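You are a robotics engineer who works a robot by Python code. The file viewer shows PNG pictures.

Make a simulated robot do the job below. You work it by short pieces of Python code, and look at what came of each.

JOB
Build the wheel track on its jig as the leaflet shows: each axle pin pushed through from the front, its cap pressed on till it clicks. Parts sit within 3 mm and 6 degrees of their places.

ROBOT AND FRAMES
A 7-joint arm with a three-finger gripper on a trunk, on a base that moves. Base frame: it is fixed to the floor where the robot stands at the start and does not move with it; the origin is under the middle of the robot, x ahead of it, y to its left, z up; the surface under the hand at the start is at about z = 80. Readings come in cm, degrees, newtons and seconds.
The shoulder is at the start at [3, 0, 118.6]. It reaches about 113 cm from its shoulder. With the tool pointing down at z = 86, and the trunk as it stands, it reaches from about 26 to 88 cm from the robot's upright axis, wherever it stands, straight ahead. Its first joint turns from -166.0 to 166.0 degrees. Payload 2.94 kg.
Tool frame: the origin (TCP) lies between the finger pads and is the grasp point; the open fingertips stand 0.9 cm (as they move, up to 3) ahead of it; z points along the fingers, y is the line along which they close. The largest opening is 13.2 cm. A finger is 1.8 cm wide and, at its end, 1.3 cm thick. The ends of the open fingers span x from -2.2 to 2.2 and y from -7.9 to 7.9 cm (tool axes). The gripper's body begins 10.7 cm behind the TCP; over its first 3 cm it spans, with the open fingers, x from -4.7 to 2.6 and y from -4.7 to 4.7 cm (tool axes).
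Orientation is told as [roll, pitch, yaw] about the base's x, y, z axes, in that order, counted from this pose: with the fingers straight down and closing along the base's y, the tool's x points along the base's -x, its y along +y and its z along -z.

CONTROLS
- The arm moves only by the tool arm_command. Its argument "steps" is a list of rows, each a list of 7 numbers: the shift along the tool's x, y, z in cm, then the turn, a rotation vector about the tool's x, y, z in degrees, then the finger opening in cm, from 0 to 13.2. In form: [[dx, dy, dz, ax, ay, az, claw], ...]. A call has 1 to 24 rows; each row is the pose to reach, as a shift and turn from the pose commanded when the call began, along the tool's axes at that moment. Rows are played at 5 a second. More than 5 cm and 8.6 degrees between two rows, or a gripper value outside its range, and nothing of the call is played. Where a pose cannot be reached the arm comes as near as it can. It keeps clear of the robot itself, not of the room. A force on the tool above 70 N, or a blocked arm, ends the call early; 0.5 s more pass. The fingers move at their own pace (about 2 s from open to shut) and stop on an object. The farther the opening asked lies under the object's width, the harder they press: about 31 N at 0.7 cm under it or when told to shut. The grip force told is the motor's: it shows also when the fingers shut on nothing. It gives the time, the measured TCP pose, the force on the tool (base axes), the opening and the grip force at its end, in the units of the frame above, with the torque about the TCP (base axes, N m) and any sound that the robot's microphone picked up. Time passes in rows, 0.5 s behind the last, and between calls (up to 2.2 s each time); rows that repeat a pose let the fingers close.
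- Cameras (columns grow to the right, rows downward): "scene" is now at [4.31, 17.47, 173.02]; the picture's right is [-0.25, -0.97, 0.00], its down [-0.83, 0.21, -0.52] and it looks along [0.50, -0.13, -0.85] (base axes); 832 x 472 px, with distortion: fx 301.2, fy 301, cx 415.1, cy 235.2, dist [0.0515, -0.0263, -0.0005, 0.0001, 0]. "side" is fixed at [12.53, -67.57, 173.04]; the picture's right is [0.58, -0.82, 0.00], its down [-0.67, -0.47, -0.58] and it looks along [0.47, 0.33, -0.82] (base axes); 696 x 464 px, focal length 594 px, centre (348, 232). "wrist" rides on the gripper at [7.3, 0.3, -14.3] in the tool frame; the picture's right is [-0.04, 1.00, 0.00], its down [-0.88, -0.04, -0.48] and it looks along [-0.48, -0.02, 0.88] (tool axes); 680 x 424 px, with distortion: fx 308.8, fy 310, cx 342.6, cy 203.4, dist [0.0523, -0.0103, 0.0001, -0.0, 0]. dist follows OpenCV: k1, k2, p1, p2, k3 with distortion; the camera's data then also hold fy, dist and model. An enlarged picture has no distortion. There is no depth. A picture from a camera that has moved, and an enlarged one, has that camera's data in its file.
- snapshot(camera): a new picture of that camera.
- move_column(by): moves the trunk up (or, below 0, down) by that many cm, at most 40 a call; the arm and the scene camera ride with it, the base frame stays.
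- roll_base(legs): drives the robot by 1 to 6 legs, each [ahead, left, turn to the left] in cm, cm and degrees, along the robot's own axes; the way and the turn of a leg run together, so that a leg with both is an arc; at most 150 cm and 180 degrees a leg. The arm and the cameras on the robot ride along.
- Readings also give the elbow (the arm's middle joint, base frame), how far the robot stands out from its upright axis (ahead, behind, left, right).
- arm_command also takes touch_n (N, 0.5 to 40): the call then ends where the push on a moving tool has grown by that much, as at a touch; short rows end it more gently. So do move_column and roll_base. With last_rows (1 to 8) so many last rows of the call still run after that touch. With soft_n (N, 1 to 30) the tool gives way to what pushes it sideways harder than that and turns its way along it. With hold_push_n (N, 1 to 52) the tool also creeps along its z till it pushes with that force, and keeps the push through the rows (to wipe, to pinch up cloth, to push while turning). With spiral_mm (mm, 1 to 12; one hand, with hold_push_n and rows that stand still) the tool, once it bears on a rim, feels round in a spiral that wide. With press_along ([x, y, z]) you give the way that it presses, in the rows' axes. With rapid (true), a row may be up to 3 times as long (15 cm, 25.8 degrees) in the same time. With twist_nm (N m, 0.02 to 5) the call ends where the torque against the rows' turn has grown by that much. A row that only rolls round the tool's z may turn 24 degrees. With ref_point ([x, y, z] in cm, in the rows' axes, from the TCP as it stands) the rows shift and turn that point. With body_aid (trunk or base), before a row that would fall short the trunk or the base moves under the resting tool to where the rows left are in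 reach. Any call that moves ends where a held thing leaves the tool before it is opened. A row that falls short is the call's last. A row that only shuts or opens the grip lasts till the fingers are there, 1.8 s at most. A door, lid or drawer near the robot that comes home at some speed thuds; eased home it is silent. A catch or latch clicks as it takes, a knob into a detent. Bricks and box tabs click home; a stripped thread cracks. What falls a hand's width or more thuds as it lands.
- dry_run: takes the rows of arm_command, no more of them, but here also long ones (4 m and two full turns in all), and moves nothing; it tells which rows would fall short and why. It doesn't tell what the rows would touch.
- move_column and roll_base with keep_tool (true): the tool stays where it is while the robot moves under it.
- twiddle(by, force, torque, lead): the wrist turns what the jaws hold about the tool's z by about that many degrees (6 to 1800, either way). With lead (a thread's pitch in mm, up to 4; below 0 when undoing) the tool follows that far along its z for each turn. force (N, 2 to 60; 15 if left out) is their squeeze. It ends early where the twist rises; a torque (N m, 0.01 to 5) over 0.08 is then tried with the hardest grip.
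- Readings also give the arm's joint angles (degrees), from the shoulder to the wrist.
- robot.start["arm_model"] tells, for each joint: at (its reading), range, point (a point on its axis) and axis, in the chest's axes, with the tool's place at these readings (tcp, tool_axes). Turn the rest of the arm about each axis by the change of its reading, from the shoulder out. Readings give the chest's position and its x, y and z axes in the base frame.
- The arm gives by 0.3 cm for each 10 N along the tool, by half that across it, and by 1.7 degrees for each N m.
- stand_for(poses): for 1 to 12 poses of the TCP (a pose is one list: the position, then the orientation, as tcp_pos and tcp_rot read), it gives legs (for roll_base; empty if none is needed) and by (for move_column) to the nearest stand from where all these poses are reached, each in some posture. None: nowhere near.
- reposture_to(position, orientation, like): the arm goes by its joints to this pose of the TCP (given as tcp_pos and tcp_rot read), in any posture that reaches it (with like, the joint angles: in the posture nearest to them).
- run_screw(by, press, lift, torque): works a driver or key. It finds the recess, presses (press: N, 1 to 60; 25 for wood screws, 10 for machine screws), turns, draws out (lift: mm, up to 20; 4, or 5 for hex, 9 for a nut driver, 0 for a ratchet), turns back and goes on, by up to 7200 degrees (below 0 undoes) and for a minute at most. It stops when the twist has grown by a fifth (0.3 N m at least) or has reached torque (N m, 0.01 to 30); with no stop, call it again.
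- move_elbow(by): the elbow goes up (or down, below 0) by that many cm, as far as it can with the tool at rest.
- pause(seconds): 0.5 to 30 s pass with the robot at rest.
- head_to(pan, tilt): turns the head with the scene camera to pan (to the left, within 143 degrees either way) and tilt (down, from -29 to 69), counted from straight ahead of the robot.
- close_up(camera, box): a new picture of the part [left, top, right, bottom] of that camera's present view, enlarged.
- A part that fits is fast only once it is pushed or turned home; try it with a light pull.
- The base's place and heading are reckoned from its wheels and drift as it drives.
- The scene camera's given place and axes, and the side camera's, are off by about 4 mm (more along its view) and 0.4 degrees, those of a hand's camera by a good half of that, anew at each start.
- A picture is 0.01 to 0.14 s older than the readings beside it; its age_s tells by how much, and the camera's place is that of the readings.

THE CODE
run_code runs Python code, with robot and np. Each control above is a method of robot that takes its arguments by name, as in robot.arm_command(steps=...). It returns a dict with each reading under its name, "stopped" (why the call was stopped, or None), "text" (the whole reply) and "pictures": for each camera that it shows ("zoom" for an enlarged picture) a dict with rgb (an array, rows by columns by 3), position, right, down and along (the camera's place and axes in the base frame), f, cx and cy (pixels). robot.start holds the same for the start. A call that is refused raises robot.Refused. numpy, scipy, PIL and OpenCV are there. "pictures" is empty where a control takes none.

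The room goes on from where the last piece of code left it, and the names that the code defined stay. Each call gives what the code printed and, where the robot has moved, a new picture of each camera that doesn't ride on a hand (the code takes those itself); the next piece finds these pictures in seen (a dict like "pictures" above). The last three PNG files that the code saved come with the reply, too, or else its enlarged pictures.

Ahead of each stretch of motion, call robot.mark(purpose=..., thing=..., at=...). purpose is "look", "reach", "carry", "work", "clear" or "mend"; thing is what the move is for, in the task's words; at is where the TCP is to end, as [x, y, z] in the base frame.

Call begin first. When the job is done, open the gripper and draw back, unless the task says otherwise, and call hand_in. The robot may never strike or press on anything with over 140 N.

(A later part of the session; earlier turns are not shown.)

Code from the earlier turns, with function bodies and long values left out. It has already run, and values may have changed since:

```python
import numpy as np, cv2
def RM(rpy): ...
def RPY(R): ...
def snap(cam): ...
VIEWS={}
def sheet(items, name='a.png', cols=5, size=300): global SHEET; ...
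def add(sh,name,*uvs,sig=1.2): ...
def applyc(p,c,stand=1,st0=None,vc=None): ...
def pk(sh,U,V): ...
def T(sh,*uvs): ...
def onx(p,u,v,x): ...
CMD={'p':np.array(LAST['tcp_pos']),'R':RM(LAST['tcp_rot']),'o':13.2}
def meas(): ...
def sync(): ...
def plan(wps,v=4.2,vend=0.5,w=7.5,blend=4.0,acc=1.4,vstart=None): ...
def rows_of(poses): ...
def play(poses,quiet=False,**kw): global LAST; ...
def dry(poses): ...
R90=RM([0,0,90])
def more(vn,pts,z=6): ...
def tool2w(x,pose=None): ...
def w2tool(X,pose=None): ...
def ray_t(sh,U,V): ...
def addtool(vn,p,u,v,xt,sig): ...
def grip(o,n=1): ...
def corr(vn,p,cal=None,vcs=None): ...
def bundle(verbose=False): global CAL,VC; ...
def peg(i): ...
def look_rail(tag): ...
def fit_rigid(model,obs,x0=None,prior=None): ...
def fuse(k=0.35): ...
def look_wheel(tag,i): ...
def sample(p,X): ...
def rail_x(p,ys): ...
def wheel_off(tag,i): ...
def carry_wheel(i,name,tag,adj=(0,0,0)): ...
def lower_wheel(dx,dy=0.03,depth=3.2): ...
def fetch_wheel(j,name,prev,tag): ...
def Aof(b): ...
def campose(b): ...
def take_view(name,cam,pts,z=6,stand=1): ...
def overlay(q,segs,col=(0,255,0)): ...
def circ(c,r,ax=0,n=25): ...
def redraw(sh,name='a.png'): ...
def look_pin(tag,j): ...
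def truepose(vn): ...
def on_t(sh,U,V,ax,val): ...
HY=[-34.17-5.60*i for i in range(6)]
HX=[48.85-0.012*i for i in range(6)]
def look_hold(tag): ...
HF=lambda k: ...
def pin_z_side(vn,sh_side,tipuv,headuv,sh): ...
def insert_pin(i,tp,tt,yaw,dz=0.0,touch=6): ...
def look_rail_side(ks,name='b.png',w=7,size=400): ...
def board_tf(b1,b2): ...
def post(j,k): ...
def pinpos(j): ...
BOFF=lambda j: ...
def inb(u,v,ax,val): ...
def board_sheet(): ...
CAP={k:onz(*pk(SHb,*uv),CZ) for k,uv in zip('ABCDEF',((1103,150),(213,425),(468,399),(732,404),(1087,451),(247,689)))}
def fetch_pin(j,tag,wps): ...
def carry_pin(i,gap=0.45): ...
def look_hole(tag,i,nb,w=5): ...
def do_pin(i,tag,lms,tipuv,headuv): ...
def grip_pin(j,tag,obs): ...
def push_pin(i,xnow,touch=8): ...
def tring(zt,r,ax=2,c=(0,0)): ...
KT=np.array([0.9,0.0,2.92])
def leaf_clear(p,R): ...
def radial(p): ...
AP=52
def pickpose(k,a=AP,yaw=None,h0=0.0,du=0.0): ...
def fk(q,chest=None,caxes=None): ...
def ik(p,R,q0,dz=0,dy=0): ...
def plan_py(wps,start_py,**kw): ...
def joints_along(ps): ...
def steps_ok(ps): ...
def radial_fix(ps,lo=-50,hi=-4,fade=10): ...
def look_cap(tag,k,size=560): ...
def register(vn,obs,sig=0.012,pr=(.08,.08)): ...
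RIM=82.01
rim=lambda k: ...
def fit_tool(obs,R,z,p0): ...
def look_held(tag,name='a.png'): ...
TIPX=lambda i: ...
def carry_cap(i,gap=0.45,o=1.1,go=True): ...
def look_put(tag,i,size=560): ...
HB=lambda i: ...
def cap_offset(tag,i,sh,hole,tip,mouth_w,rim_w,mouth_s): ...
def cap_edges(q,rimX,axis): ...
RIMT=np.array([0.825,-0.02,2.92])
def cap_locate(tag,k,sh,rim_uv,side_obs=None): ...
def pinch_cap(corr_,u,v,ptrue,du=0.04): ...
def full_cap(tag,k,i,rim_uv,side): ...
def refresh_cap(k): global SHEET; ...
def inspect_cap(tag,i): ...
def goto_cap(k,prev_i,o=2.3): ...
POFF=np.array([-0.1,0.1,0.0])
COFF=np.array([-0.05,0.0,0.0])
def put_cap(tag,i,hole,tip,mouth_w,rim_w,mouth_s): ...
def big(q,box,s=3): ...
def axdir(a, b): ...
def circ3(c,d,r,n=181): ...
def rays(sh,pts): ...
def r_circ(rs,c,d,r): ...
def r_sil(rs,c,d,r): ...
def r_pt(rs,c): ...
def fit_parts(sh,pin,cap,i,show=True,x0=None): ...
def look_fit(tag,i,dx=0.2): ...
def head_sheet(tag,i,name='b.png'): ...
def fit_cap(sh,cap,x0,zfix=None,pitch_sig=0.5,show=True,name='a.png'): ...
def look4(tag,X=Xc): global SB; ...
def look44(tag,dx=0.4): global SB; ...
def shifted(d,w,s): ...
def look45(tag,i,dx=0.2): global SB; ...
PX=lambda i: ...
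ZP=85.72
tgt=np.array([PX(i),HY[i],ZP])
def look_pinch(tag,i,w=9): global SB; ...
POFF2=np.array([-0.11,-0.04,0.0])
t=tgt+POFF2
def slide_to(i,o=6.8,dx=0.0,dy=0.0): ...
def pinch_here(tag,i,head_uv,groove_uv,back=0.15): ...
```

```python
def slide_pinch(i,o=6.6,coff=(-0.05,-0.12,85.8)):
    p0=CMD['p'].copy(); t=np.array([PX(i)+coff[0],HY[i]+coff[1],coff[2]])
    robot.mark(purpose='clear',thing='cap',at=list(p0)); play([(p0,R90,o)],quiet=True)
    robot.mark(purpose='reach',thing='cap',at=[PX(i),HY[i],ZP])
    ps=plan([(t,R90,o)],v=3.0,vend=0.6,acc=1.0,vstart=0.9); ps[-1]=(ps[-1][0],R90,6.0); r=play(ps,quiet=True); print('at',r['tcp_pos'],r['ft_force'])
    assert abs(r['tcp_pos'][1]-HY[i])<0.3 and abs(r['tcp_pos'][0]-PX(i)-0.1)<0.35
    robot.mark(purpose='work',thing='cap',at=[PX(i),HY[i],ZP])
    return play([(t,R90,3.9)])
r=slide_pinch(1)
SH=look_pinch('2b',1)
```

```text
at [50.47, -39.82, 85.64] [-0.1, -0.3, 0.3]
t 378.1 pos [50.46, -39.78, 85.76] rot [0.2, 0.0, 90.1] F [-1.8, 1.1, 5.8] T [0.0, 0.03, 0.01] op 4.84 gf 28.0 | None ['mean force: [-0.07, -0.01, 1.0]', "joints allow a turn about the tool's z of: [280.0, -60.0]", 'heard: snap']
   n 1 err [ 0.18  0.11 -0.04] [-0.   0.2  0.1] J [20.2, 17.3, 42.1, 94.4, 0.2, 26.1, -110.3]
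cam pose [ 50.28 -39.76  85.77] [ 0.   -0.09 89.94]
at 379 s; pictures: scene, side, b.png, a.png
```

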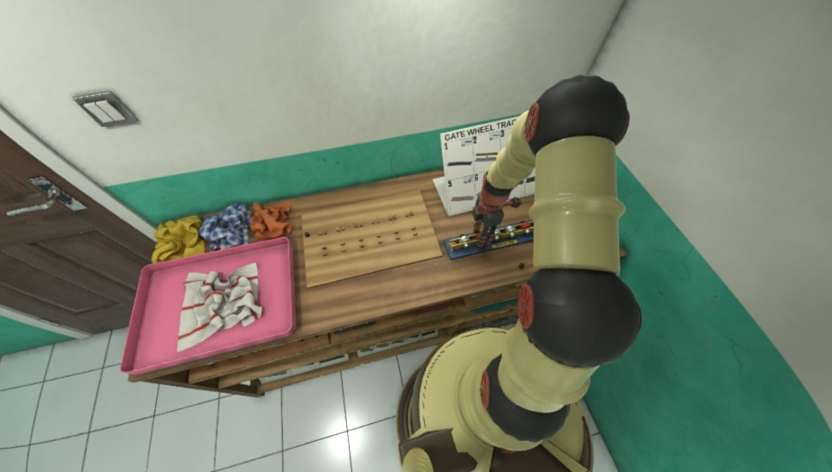

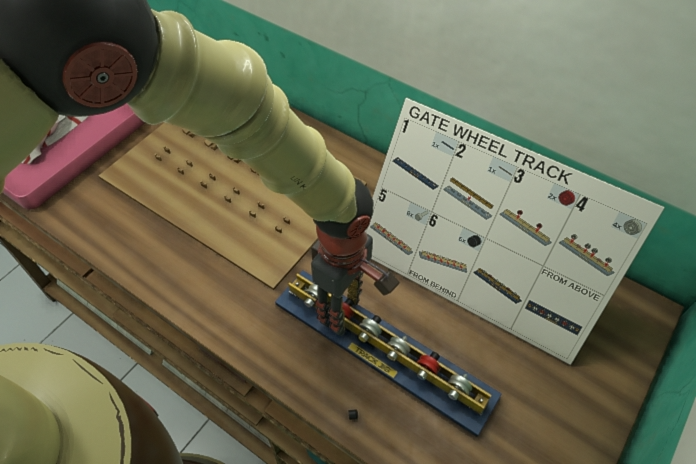

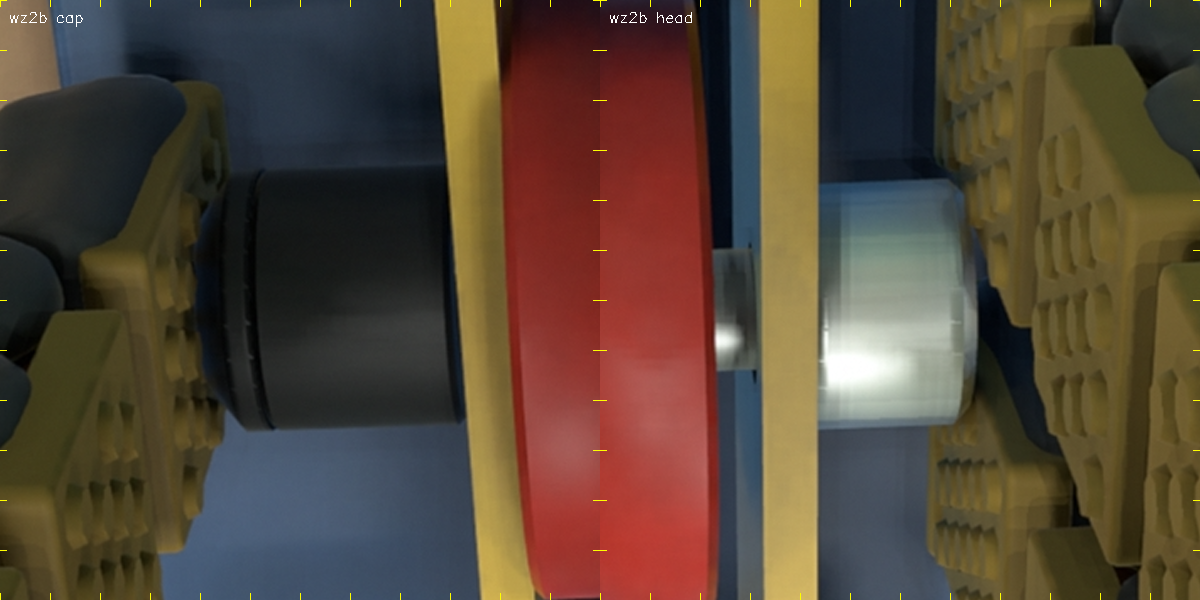

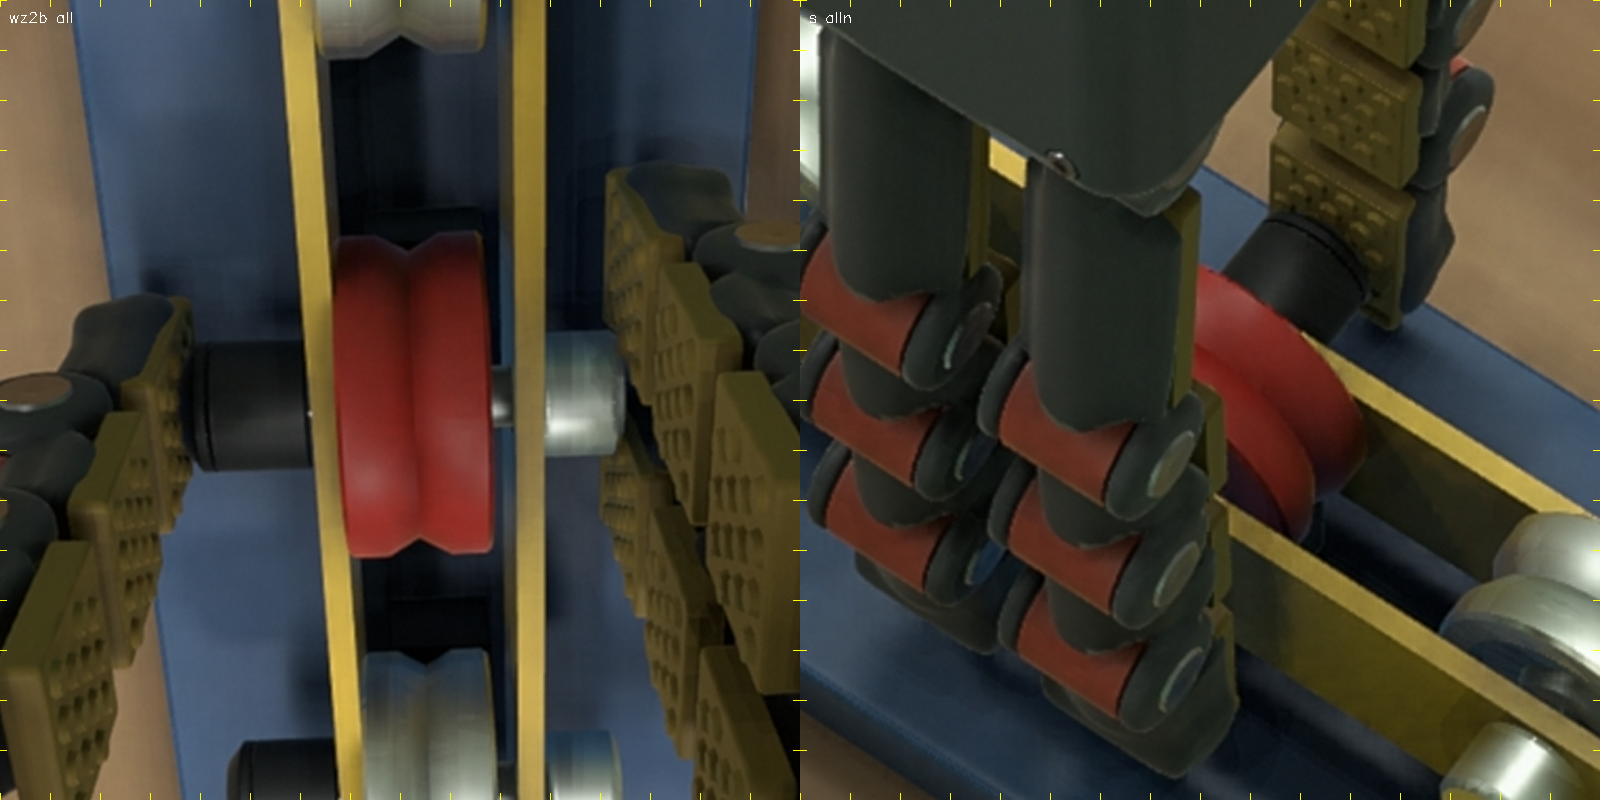

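```python
r=slide_pinch(0,coff=(-0.08,-0.12,85.8))
SH=look_pinch('1b',0)
print(POFF,COFF,CAP['F'])
```

```text
at [50.52, -34.1, 85.66] [0.1, -0.9, 0.1]
t 387.2 pos [50.31, -34.06, 85.71] rot [-0.1, 0.0, 90.0] F [-0.8, -0.4, 2.5] T [-0.01, -0.01, 0.01] op 4.82 gf 24.8 | None ['mean force: [-1.11, -0.39, 2.3]', "joints allow a turn about the tool's z of: [270.0, -60.0]", 'heard: snap']
   n 1 err [ 0.05  0.23 -0.09] [-0.  -0.1  0. ] J [13.8, 15.4, 43.1, 96.8, -0.1, 24.3, -103.6]
cam pose [ 50.46 -34.24  85.56] [-0.22  0.23 89.93]
[-0.1  0.1  0. ] [-0.05  0.    0.  ] [67.91 18.08 82.15]
at 388 s; pictures: scene, side, b.png, a.png
```

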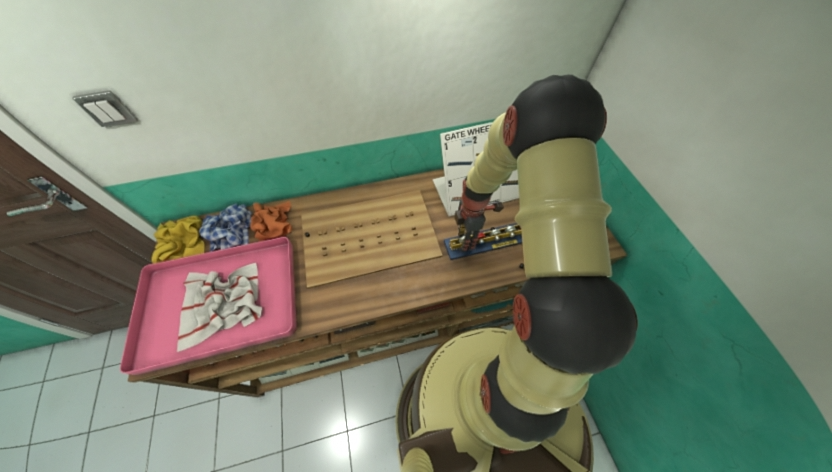

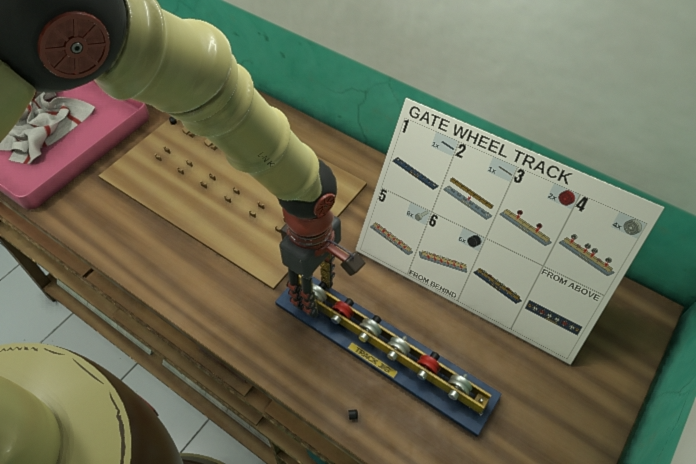

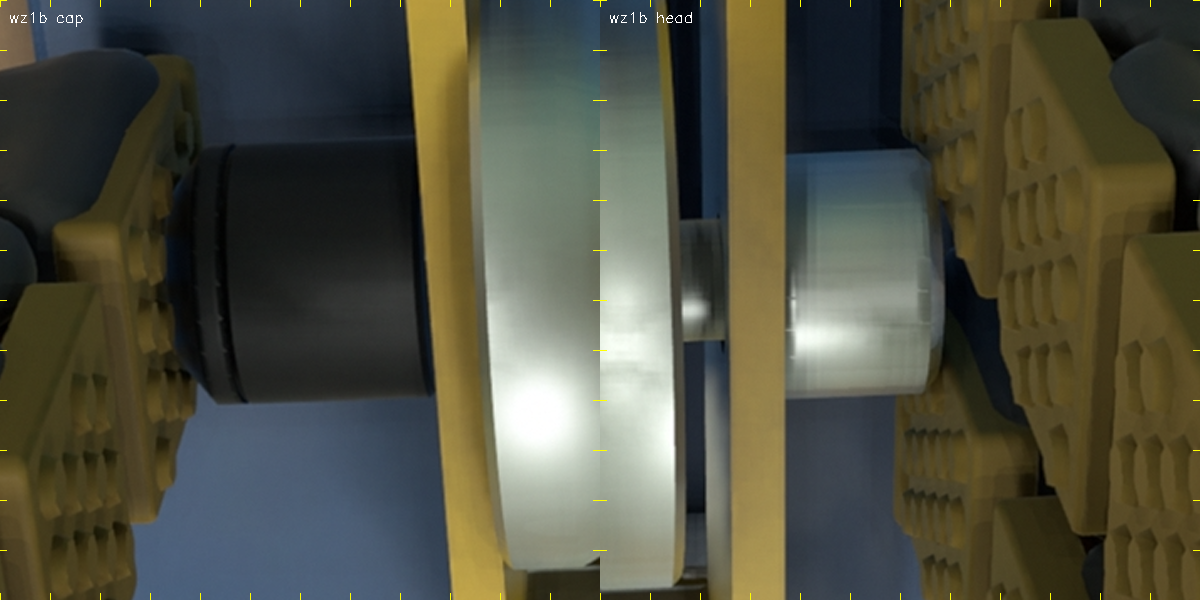

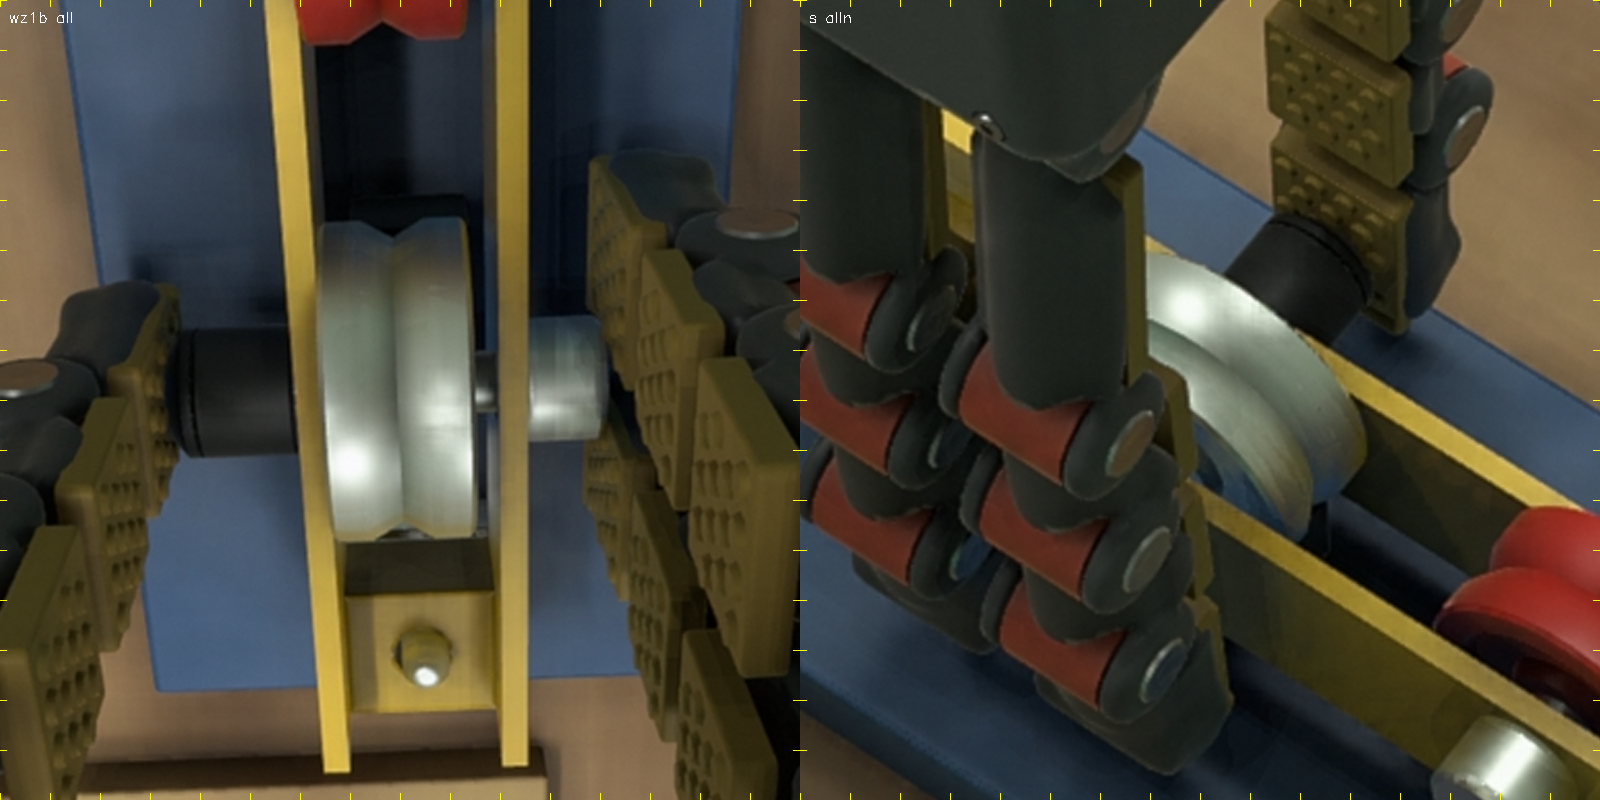

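```python
Xc=np.array([37.71,-50.69,80.72]); more('s',{'fc':Xc},z=6)
sh=sheet([('s','fc',Xc,4)],'a.png',cols=1,size=600)
k='F'; o=2.3; p0=CMD['p'].copy()
p,R=pickpose(k,h0=0.65,du=0.03); p=p+POFF+[-0.1,-0.1,0.1]
m2=np.array([0.45*p[0]+0.55*54.0,0.45*p[1]+0.55*(-27),94.0]); m1=p.copy(); m1[2]=90.5; m1=m1+(m2-m1)*[.15,.15,0]
wps=[(p0+[0,0,3.6],R90,6.4),(p0+[0.5,3,7],RM([0,0,80]),5.5),(np.array([56,-15,94.0]),RM([0,0,radial(np.array([56,-15,94.0]))+12]),3.5),(m2,RM([0,-8,radial(m2)]),o),(m1,RM([0,-46,radial(m1)]),o),(p+[0,0,2.2],R,o),(p,R,o)]
CMD_o=CMD['o']; CMD['o']=6.4
ps=radial_fix(plan(wps,v=4.6,w=7.6,vend=0.4,acc=1.4,vstart=1.0,blend=3),hi=-10); CMD['o']=CMD_o
J=joints_along(ps)
for (a,b,c),j in zip(ps,J): print(a,RPY(b),round(c,1),j.round())
print(steps_ok(ps)); dry(ps)
```

```text
[ 50.26 -34.29  86.78] [ 0.  0. 90.] 6.4 [  14.   15.   42.   97.   -0.   26. -104.]
[ 50.29 -34.13  88.99] [ 0.    0.   89.46] 6.4 [  14.   13.   41.   98.   -0.   28. -103.]
[ 50.55 -32.57  91.34] [ 0.    0.   84.27] 5.9 [ 12.  11.  40.  99.  -0.  30. -96.]
[ 51.05 -30.43  92.81] [ 0.    0.   76.81] 5.4 [  9.   9.  39.  99.  -0.  32. -86.]
[ 51.69 -28.39  93.01] [ 0.    0.   69.35] 5.1 [  7.  10.  39.  99.  -0.  33. -76.]
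[ 52.34 -26.37  93.16] [ 0.    0.   61.89] 4.9 [  4.  10.  39.  98.  -0.  33. -66.]
[ 53.   -24.34  93.31] [ 0.    0.   54.43] 4.6 [  2.  11.  38.  97.  -0.  34. -56.]
[ 53.65 -22.31  93.46] [ 0.    0.   46.96] 4.4 [ -0.  11.  38.  96.  -0.  34. -46.]
[ 54.3  -20.28  93.61] [ 0.   0.  39.5] 4.1 [ -3.  12.  38.  95.  -0.  35. -37.]
[ 54.95 -18.25  93.76] [ 0.    0.   32.04] 3.9 [ -5.  13.  37.  94.  -0.  36. -27.]
[ 55.61 -16.22  93.91] [-0.   -0.01 24.59] 3.7 [ -7.  14.  37.  93.  -0.  36. -17.]
[ 56.76 -13.3   94.  ] [-0.06 -1.78 18.43] 3.3 [-10.  14.  37.  92.   0.  35.  -9.]
[58.56 -9.24 93.99] [-0.02 -5.88 14.63] 2.6 [-14.  15.  37.  91.   0.  32.  -1.]
[60.02 -5.28 93.68] [  0.   -11.41  16.86] 2.3 [-17.  15.  38.  90.  -0.  25.   0.]
[61.07 -1.49 93.05] [  0.   -18.34  19.95] 2.3 [-20.  15.  40.  90.  -0.  17.   1.]
[62.12  2.29 92.4 ] [  0.   -25.31  22.82] 2.3 [-23.  15.  42.  90.  -1.   8.   1.]
[63.17  6.08 91.76] [  0.   -32.3   25.48] 2.3 [-26.  17.  42.  90.   3.  -2.  -3.]
[64.22  9.86 91.12] [  0.   -39.27  27.94] 2.3 [-28.  19.  44.  88.   1. -11.  -1.]
[65.19 13.35 90.23] [ -0.   -45.61  30.04] 2.3 [-30.  22.  46.  86.   0. -19.  -0.]
[65.88 15.82 88.43] [  0.   -49.77  31.44] 2.3 [-31.  26.  47.  83.   0. -25.  -0.]
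[66.23 17.1  86.73] [  0.   -51.89  32.14] 2.3 [-32.  29.  48.  80.   0. -29.  -0.]
[66.25 17.17 85.4 ] [ -0.   -52.    32.18] 2.3 [-32.  30.  48.  79.   0. -29.  -0.]
[66.25 17.17 85.01] [ -0.   -52.    32.18] 2.3 [-32.  31.  48.  79.   0. -30.  -0.]
(np.float64(4.45), np.float64(7.58))
23 every row is in reach
at 390 s; pictures: scene, side, a.png
```

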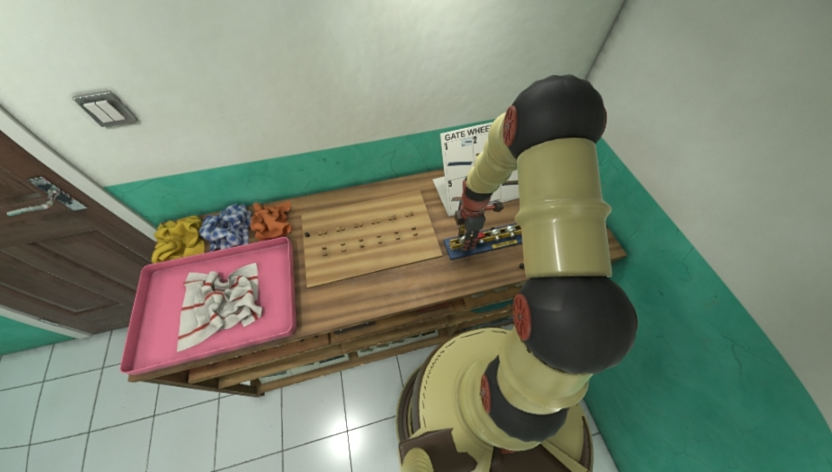

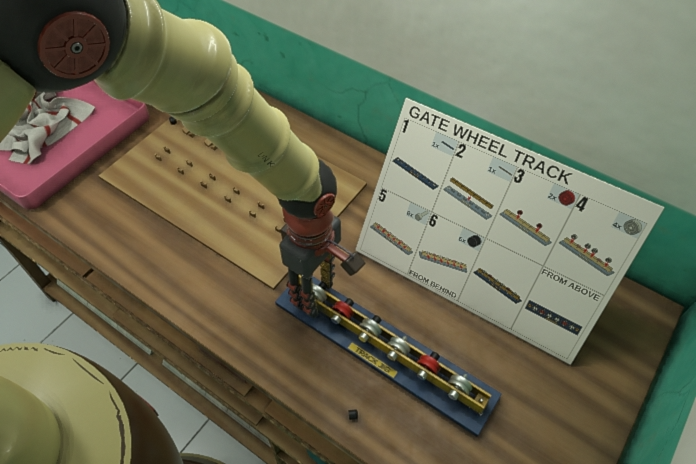

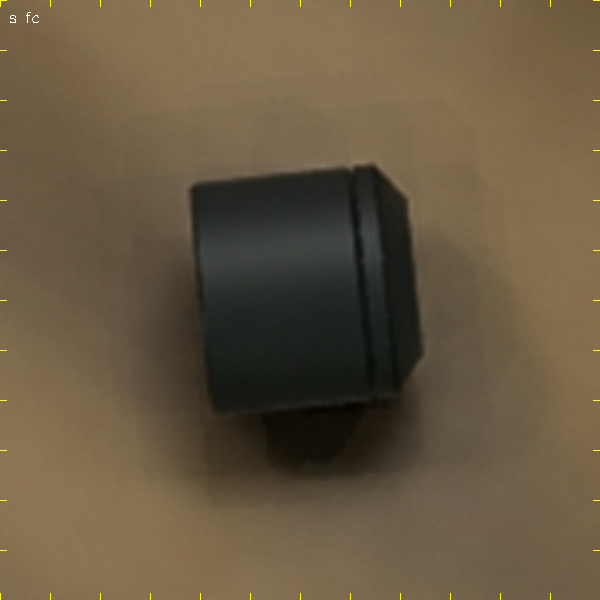

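```python
robot.mark(purpose='clear',thing='cap',at=list(p0+[0,0,5])); play([(p0,R90,6.4)],quiet=True)
robot.mark(purpose='reach',thing='cap',at=list(p-[0,0,0.5]))
r=play(ps)
SH=look_cap('6','F')
```

```text
t 397.1 pos [66.54, 17.21, 84.84] rot [-0.2, -51.8, 32.5] F [-0.3, 0.1, -0.4] T [0.05, 0.06, 0.0] op 2.32 gf 0.1 | None ["joints allow a turn about the tool's z of: [170.0, -170.0]"]
   n 23 err [ 0.29  0.04 -0.17] [-0.21  0.1   0.16] J [-32.0, 28.3, 52.0, 76.8, 0.0, -29.2, -0.2]
cam pose [66.43 17.25 84.75] [ -0.4  -51.72  32.52]
at 397 s; pictures: scene, side, a.png
```

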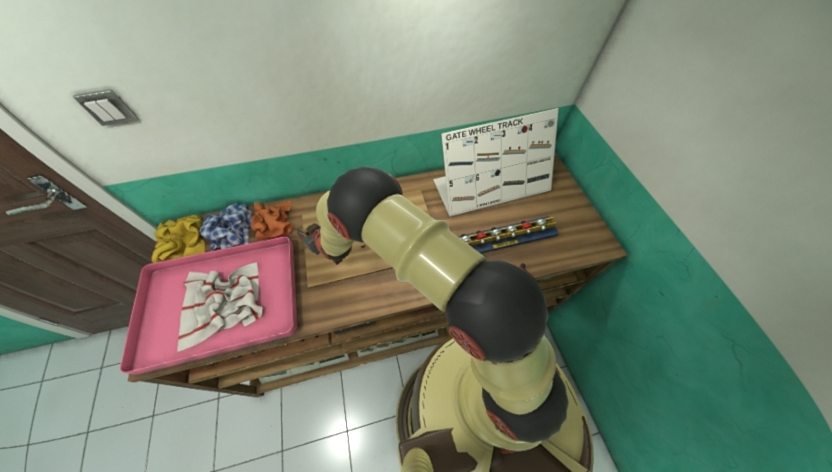

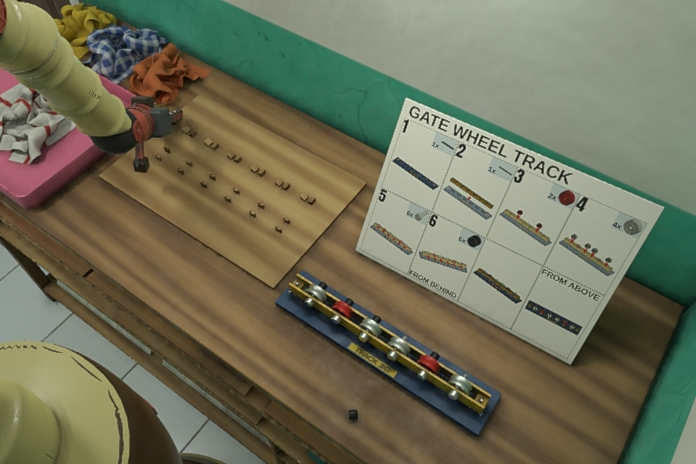

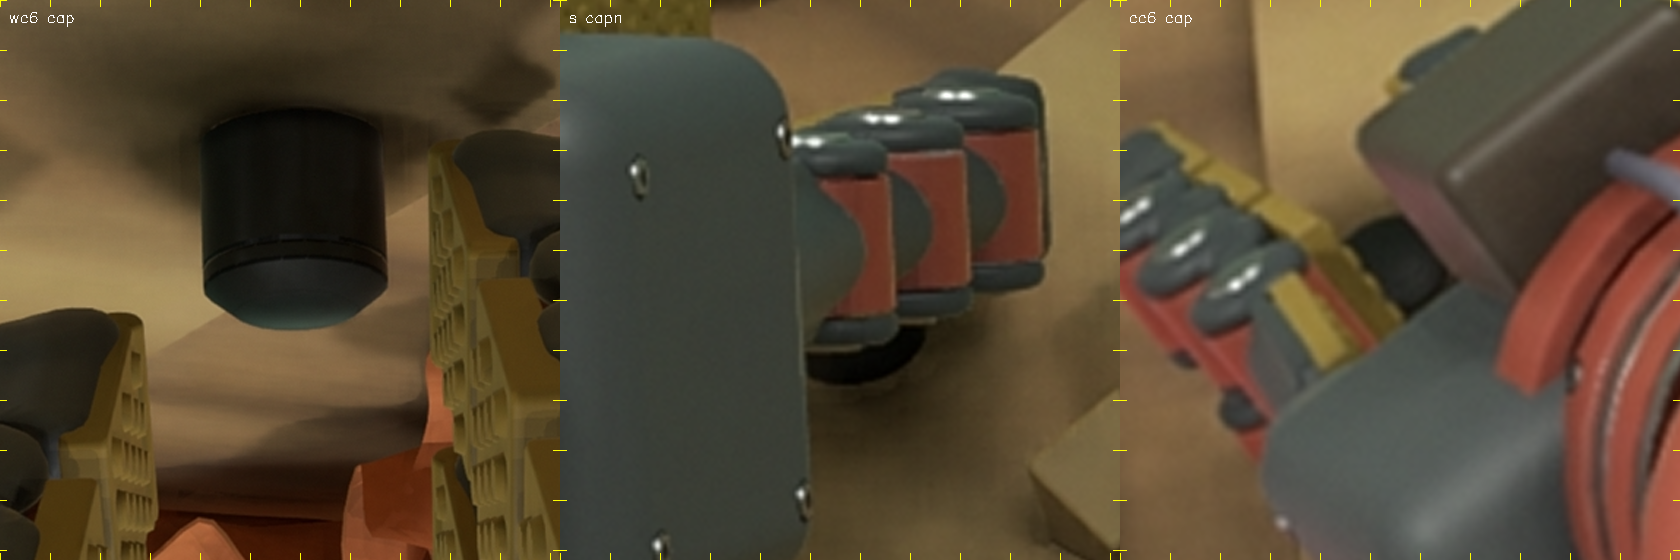

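```python
res=cap_locate('6','F',SH,(296,289),None)
print(res)
print(RIMT,KT,RIM,AP)
```

```text
depth by size 1.87 by readings 1.66 width 1.481
rel [ 1.52  1.01 -2.72] move u,v,z 0.04 0.07 -0.26
(array([-0.  ,  0.09, -0.26]), array([0.85, 0.53, 0.  ]), array([-0.53,  0.85,  0.  ]), array([66.38, 17.07, 84.73]))
[ 0.82 -0.02  2.92] [0.9  0.   2.92] 82.01 52
at 397 s; pictures: none, as the robot has not moved
```

```python
pinch_cap(*res,du=0.09)
sh=look_held('6','a.png')
sh=sheet([('wk6','cap',tool2w([1.25,0,3.35],(VIEWS['wk6']['pos'],VIEWS['wk6']['R'])),3.2),('wk5','cap',tool2w([1.25,0,3.35],(VIEWS['wk5']['pos'],VIEWS['wk5']['R'])),3.2),('wk3','cap',tool2w([1.25,0,3.35],(VIEWS['wk3']['pos'],VIEWS['wk3']['R'])),3.2)],'a.png',cols=3,size=500)
```

```text
t 399.3 pos [66.52, 17.5, 84.41] rot [-0.2, -51.8, 32.5] F [-0.1, -0.3, 1.1] T [0.04, -0.05, 0.01] op 2.26 gf 0.1 | stopped in row 8: the force on the tool changed by as much as was asked; the commanded pose now lies on the row's line, as far along as the tool got ["joints allow a turn about the tool's z of: [170.0, -170.0]", "stopped in row 8: the force on the tool changed by as much as was asked; the commanded pose now lies on the row's line, as far along as the tool got"]
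   n 8 err [ 0.19  0.19 -0.03] [-0.21  0.1   0.16] J [-32.2, 28.9, 51.9, 76.2, 0.2, -29.3, -0.3]
t 400.1 pos [66.58, 17.4, 84.42] rot [-0.2, -51.7, 32.5] F [-0.2, -0.1, -0.1] T [0.0, 0.04, 0.01] op 1.47 gf 9.8 | None ['mean force: [0.42, 0.16, 1.15]', "joints allow a turn about the tool's z of: [170.0, -170.0]"]
   n 1 err [ 0.12  0.19 -0.01] [-0.26  0.19  0.16] J [-32.1, 28.9, 51.9, 76.3, 0.1, -29.2, -0.2]
at 400 s; pictures: scene, side, a.png
```

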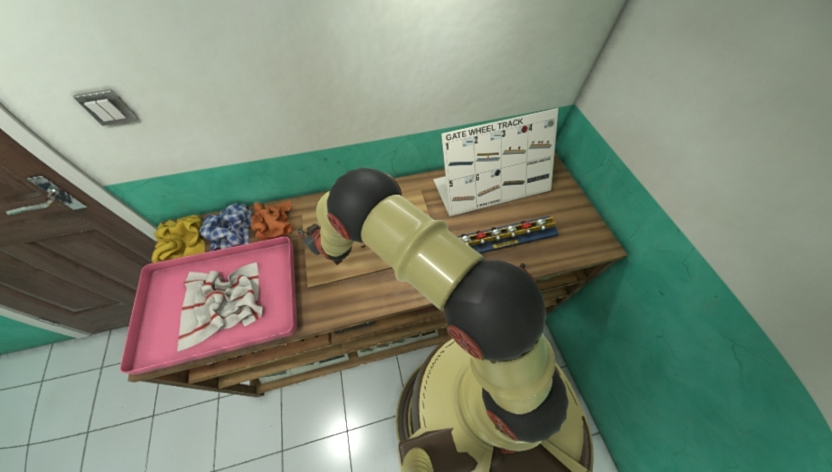

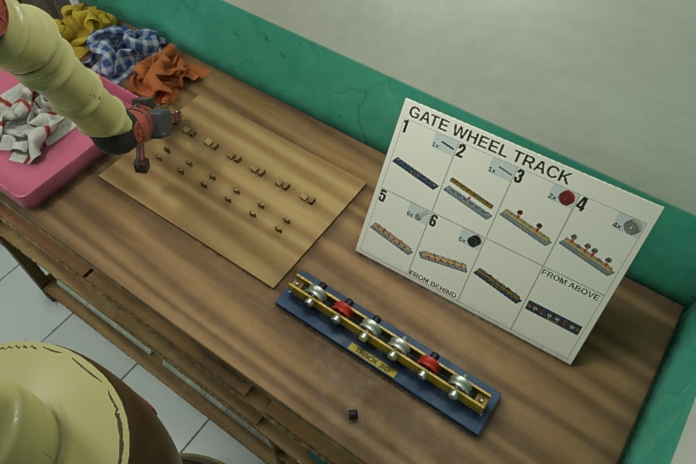

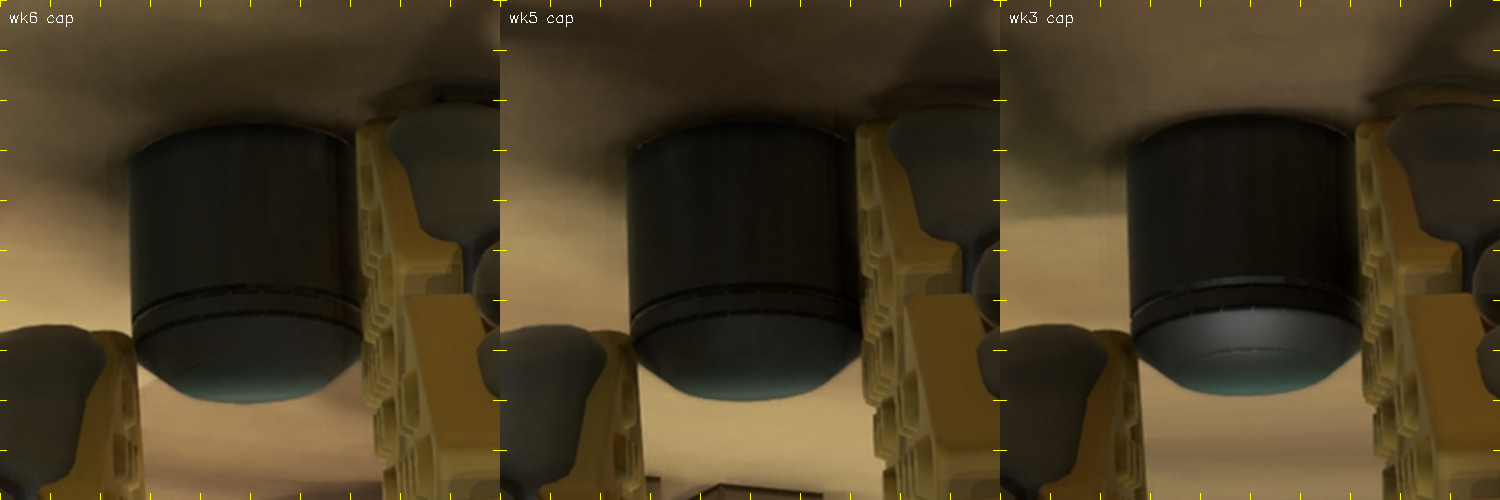

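```python
CMD['R']=RM([0,-52,radial(CAP['F'])+0.1])
r=carry_cap(5); print(r['opening'])
SH=look45('6a',5,dx=0.4)
```

```text
steps (np.float64(4.32), np.float64(7.19)) J5 -18.0 2.0 leaflet 2.28
27 every row is in reach
t 407.1 pos [56.49, -61.86, 85.93] rot [-0.4, 37.0, 0.8] F [0.8, -0.2, -0.6] T [0.0, 0.01, 0.0] op 1.47 gf 12.2 | None ["joints allow a turn about the tool's z of: [190.0, -140.0]"]
   n 27 err [0.03 0.25 0.19] [-0.31 -0.3   0.04] J [29.3, 64.3, 15.9, 44.9, -18.0, 87.7, -24.0]
1.47
cam pose [ 56.77 -61.91  85.93] [-0.59 37.2   0.74]
at 407 s; pictures: scene, side, b.png, a.png
```

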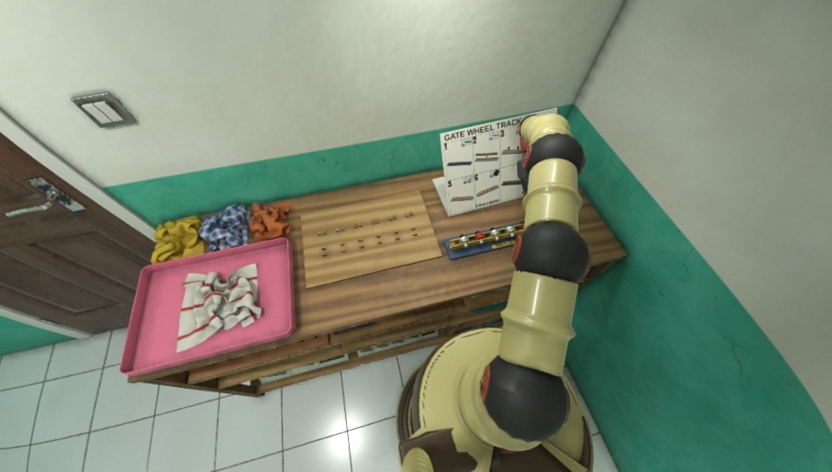

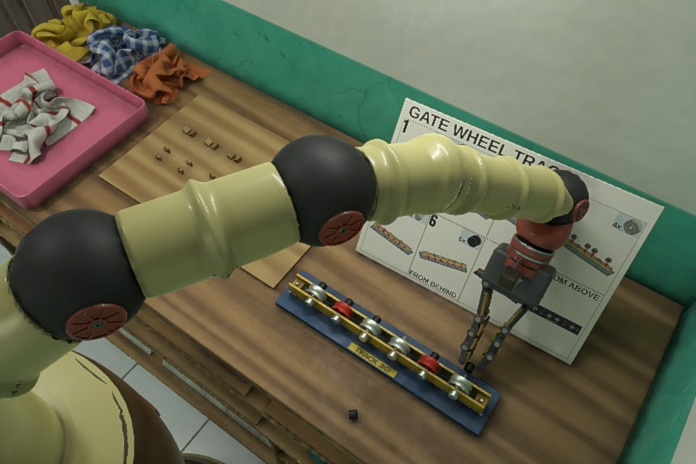

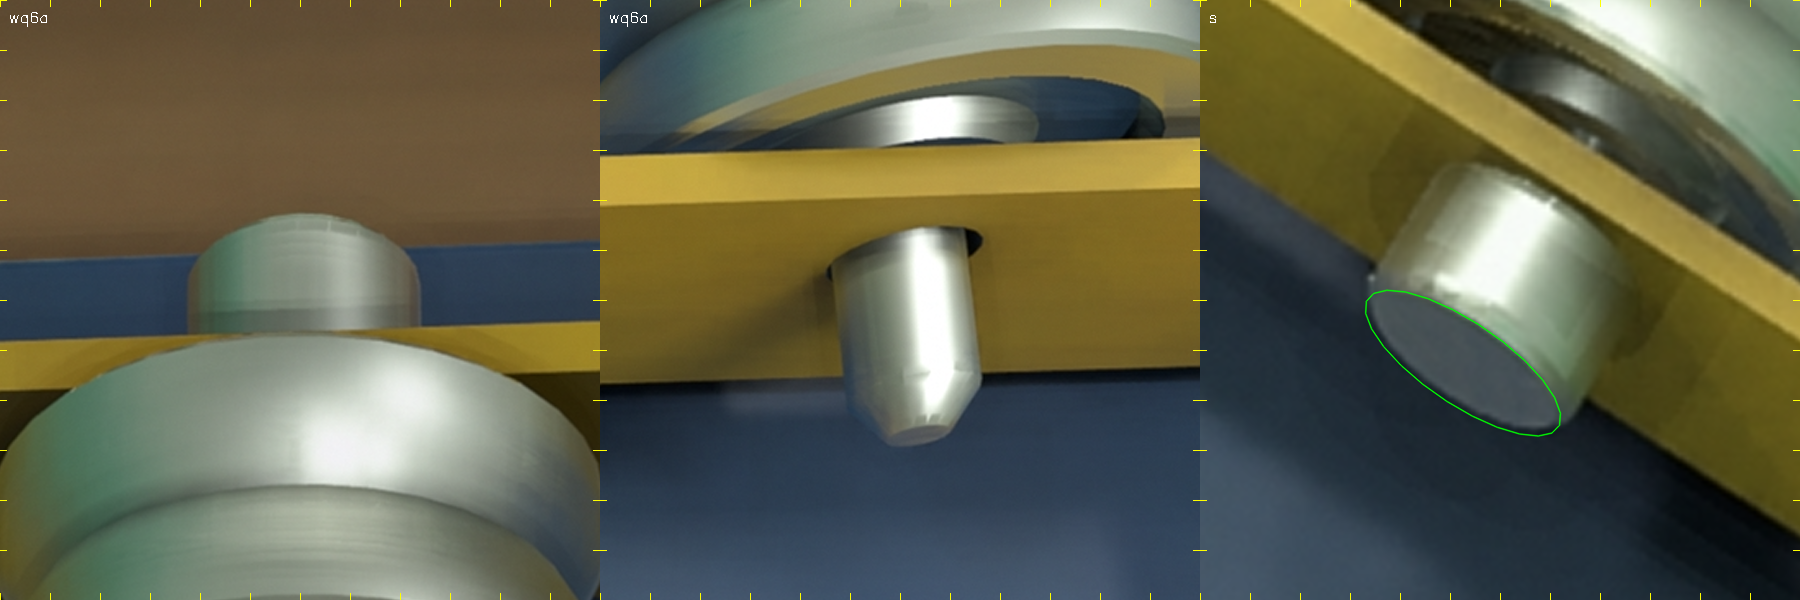

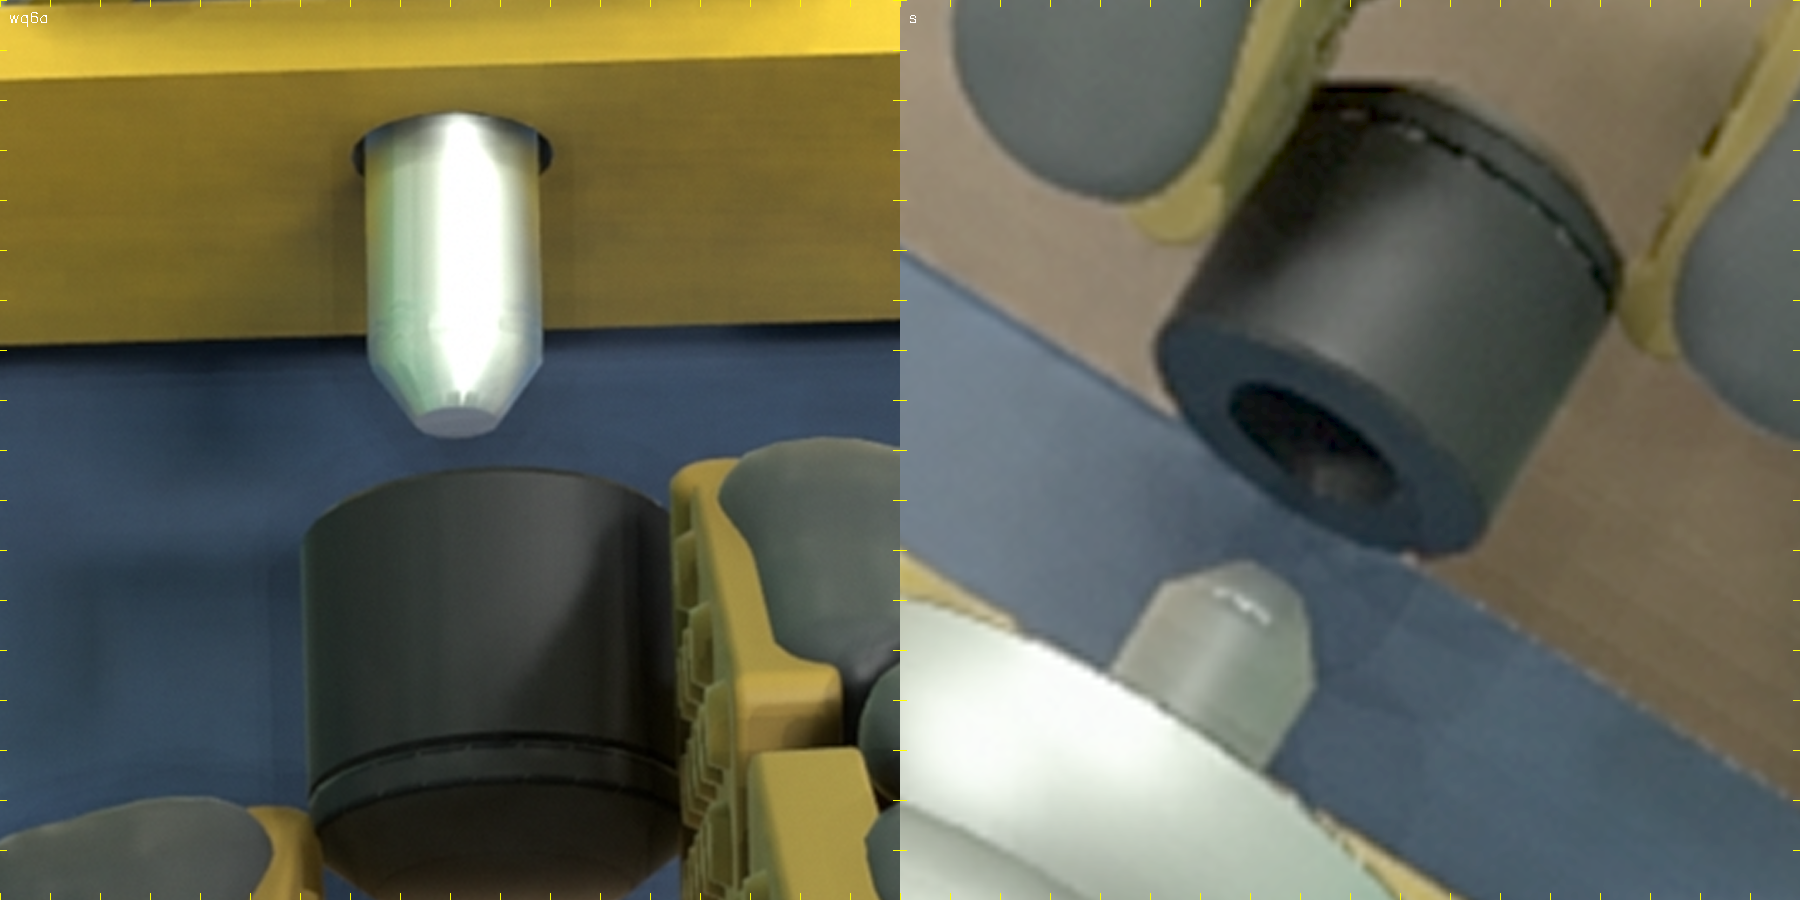

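```python
tp=register('wq6a',[(HB(5),(SH,452,155)),(HB(3),(SB,905,256))],sig=0.005,pr=(.1,.07)); print(tp[0],RPY(tp[1]),tp[0]-CMD['p'])
pinB={'sil':[(365,190),(368,330),(540,180),(543,340),(1118,660),(1152,602),(1270,757),(1303,702)],'tip':[(457,422)],'flat':[(1247,560),(1272,570)],'sh':[(457,327),(369,362),(543,357),(1163,583),(1315,680)]}
capB={'sil':[(301,560),(308,775),(1176,305),(1246,196),(1495,520),(1603,347)],'mouth':[(328,512),(378,484),(428,472),(488,467),(548,470),(608,484),(663,507),(1155,358),(1178,414),(1240,483),(1330,538),(1425,558),(1470,549)],'bore':[(1229,405),(1257,381),(1397,483),(1360,506),(1332,407)],'groove':[(378,750),(498,734),(628,744),(1400,122),(1500,176),(1570,240)]}
x0=np.array([52.38,-62.17,83.85,0,0,52.95,-62.05,84.1,0,1,.35,.27,.74,.37,.16,1.06])
xf=fit_parts(SH,pinB,capB,5,x0=x0); MT6=w2tool(xf[5:8],tp); print(MT6, xf[5:8]-CMD['p'])
```

```text
reg [-0.25 -0.03 -0.04 -0.03  0.   -0.03] res [0. 0.]
[ 56.52 -61.94  85.89] [-0.63 37.21  0.69] [0.05 0.17 0.15]
tip [ 52.39 -62.17  83.85] pitch,yaw [-0.08  0.17] | mouth [ 52.95 -62.05  84.05] pitch,yaw [0.46 0.41] | dims [0.35 0.26 0.73 0.38 0.16 1.06] rms 0.99
mouth-tip [0.556, 0.12, 0.2]
[ 1.73 -0.03  3.62] [-3.52  0.06 -1.69]
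at 407 s; pictures: a.png
```

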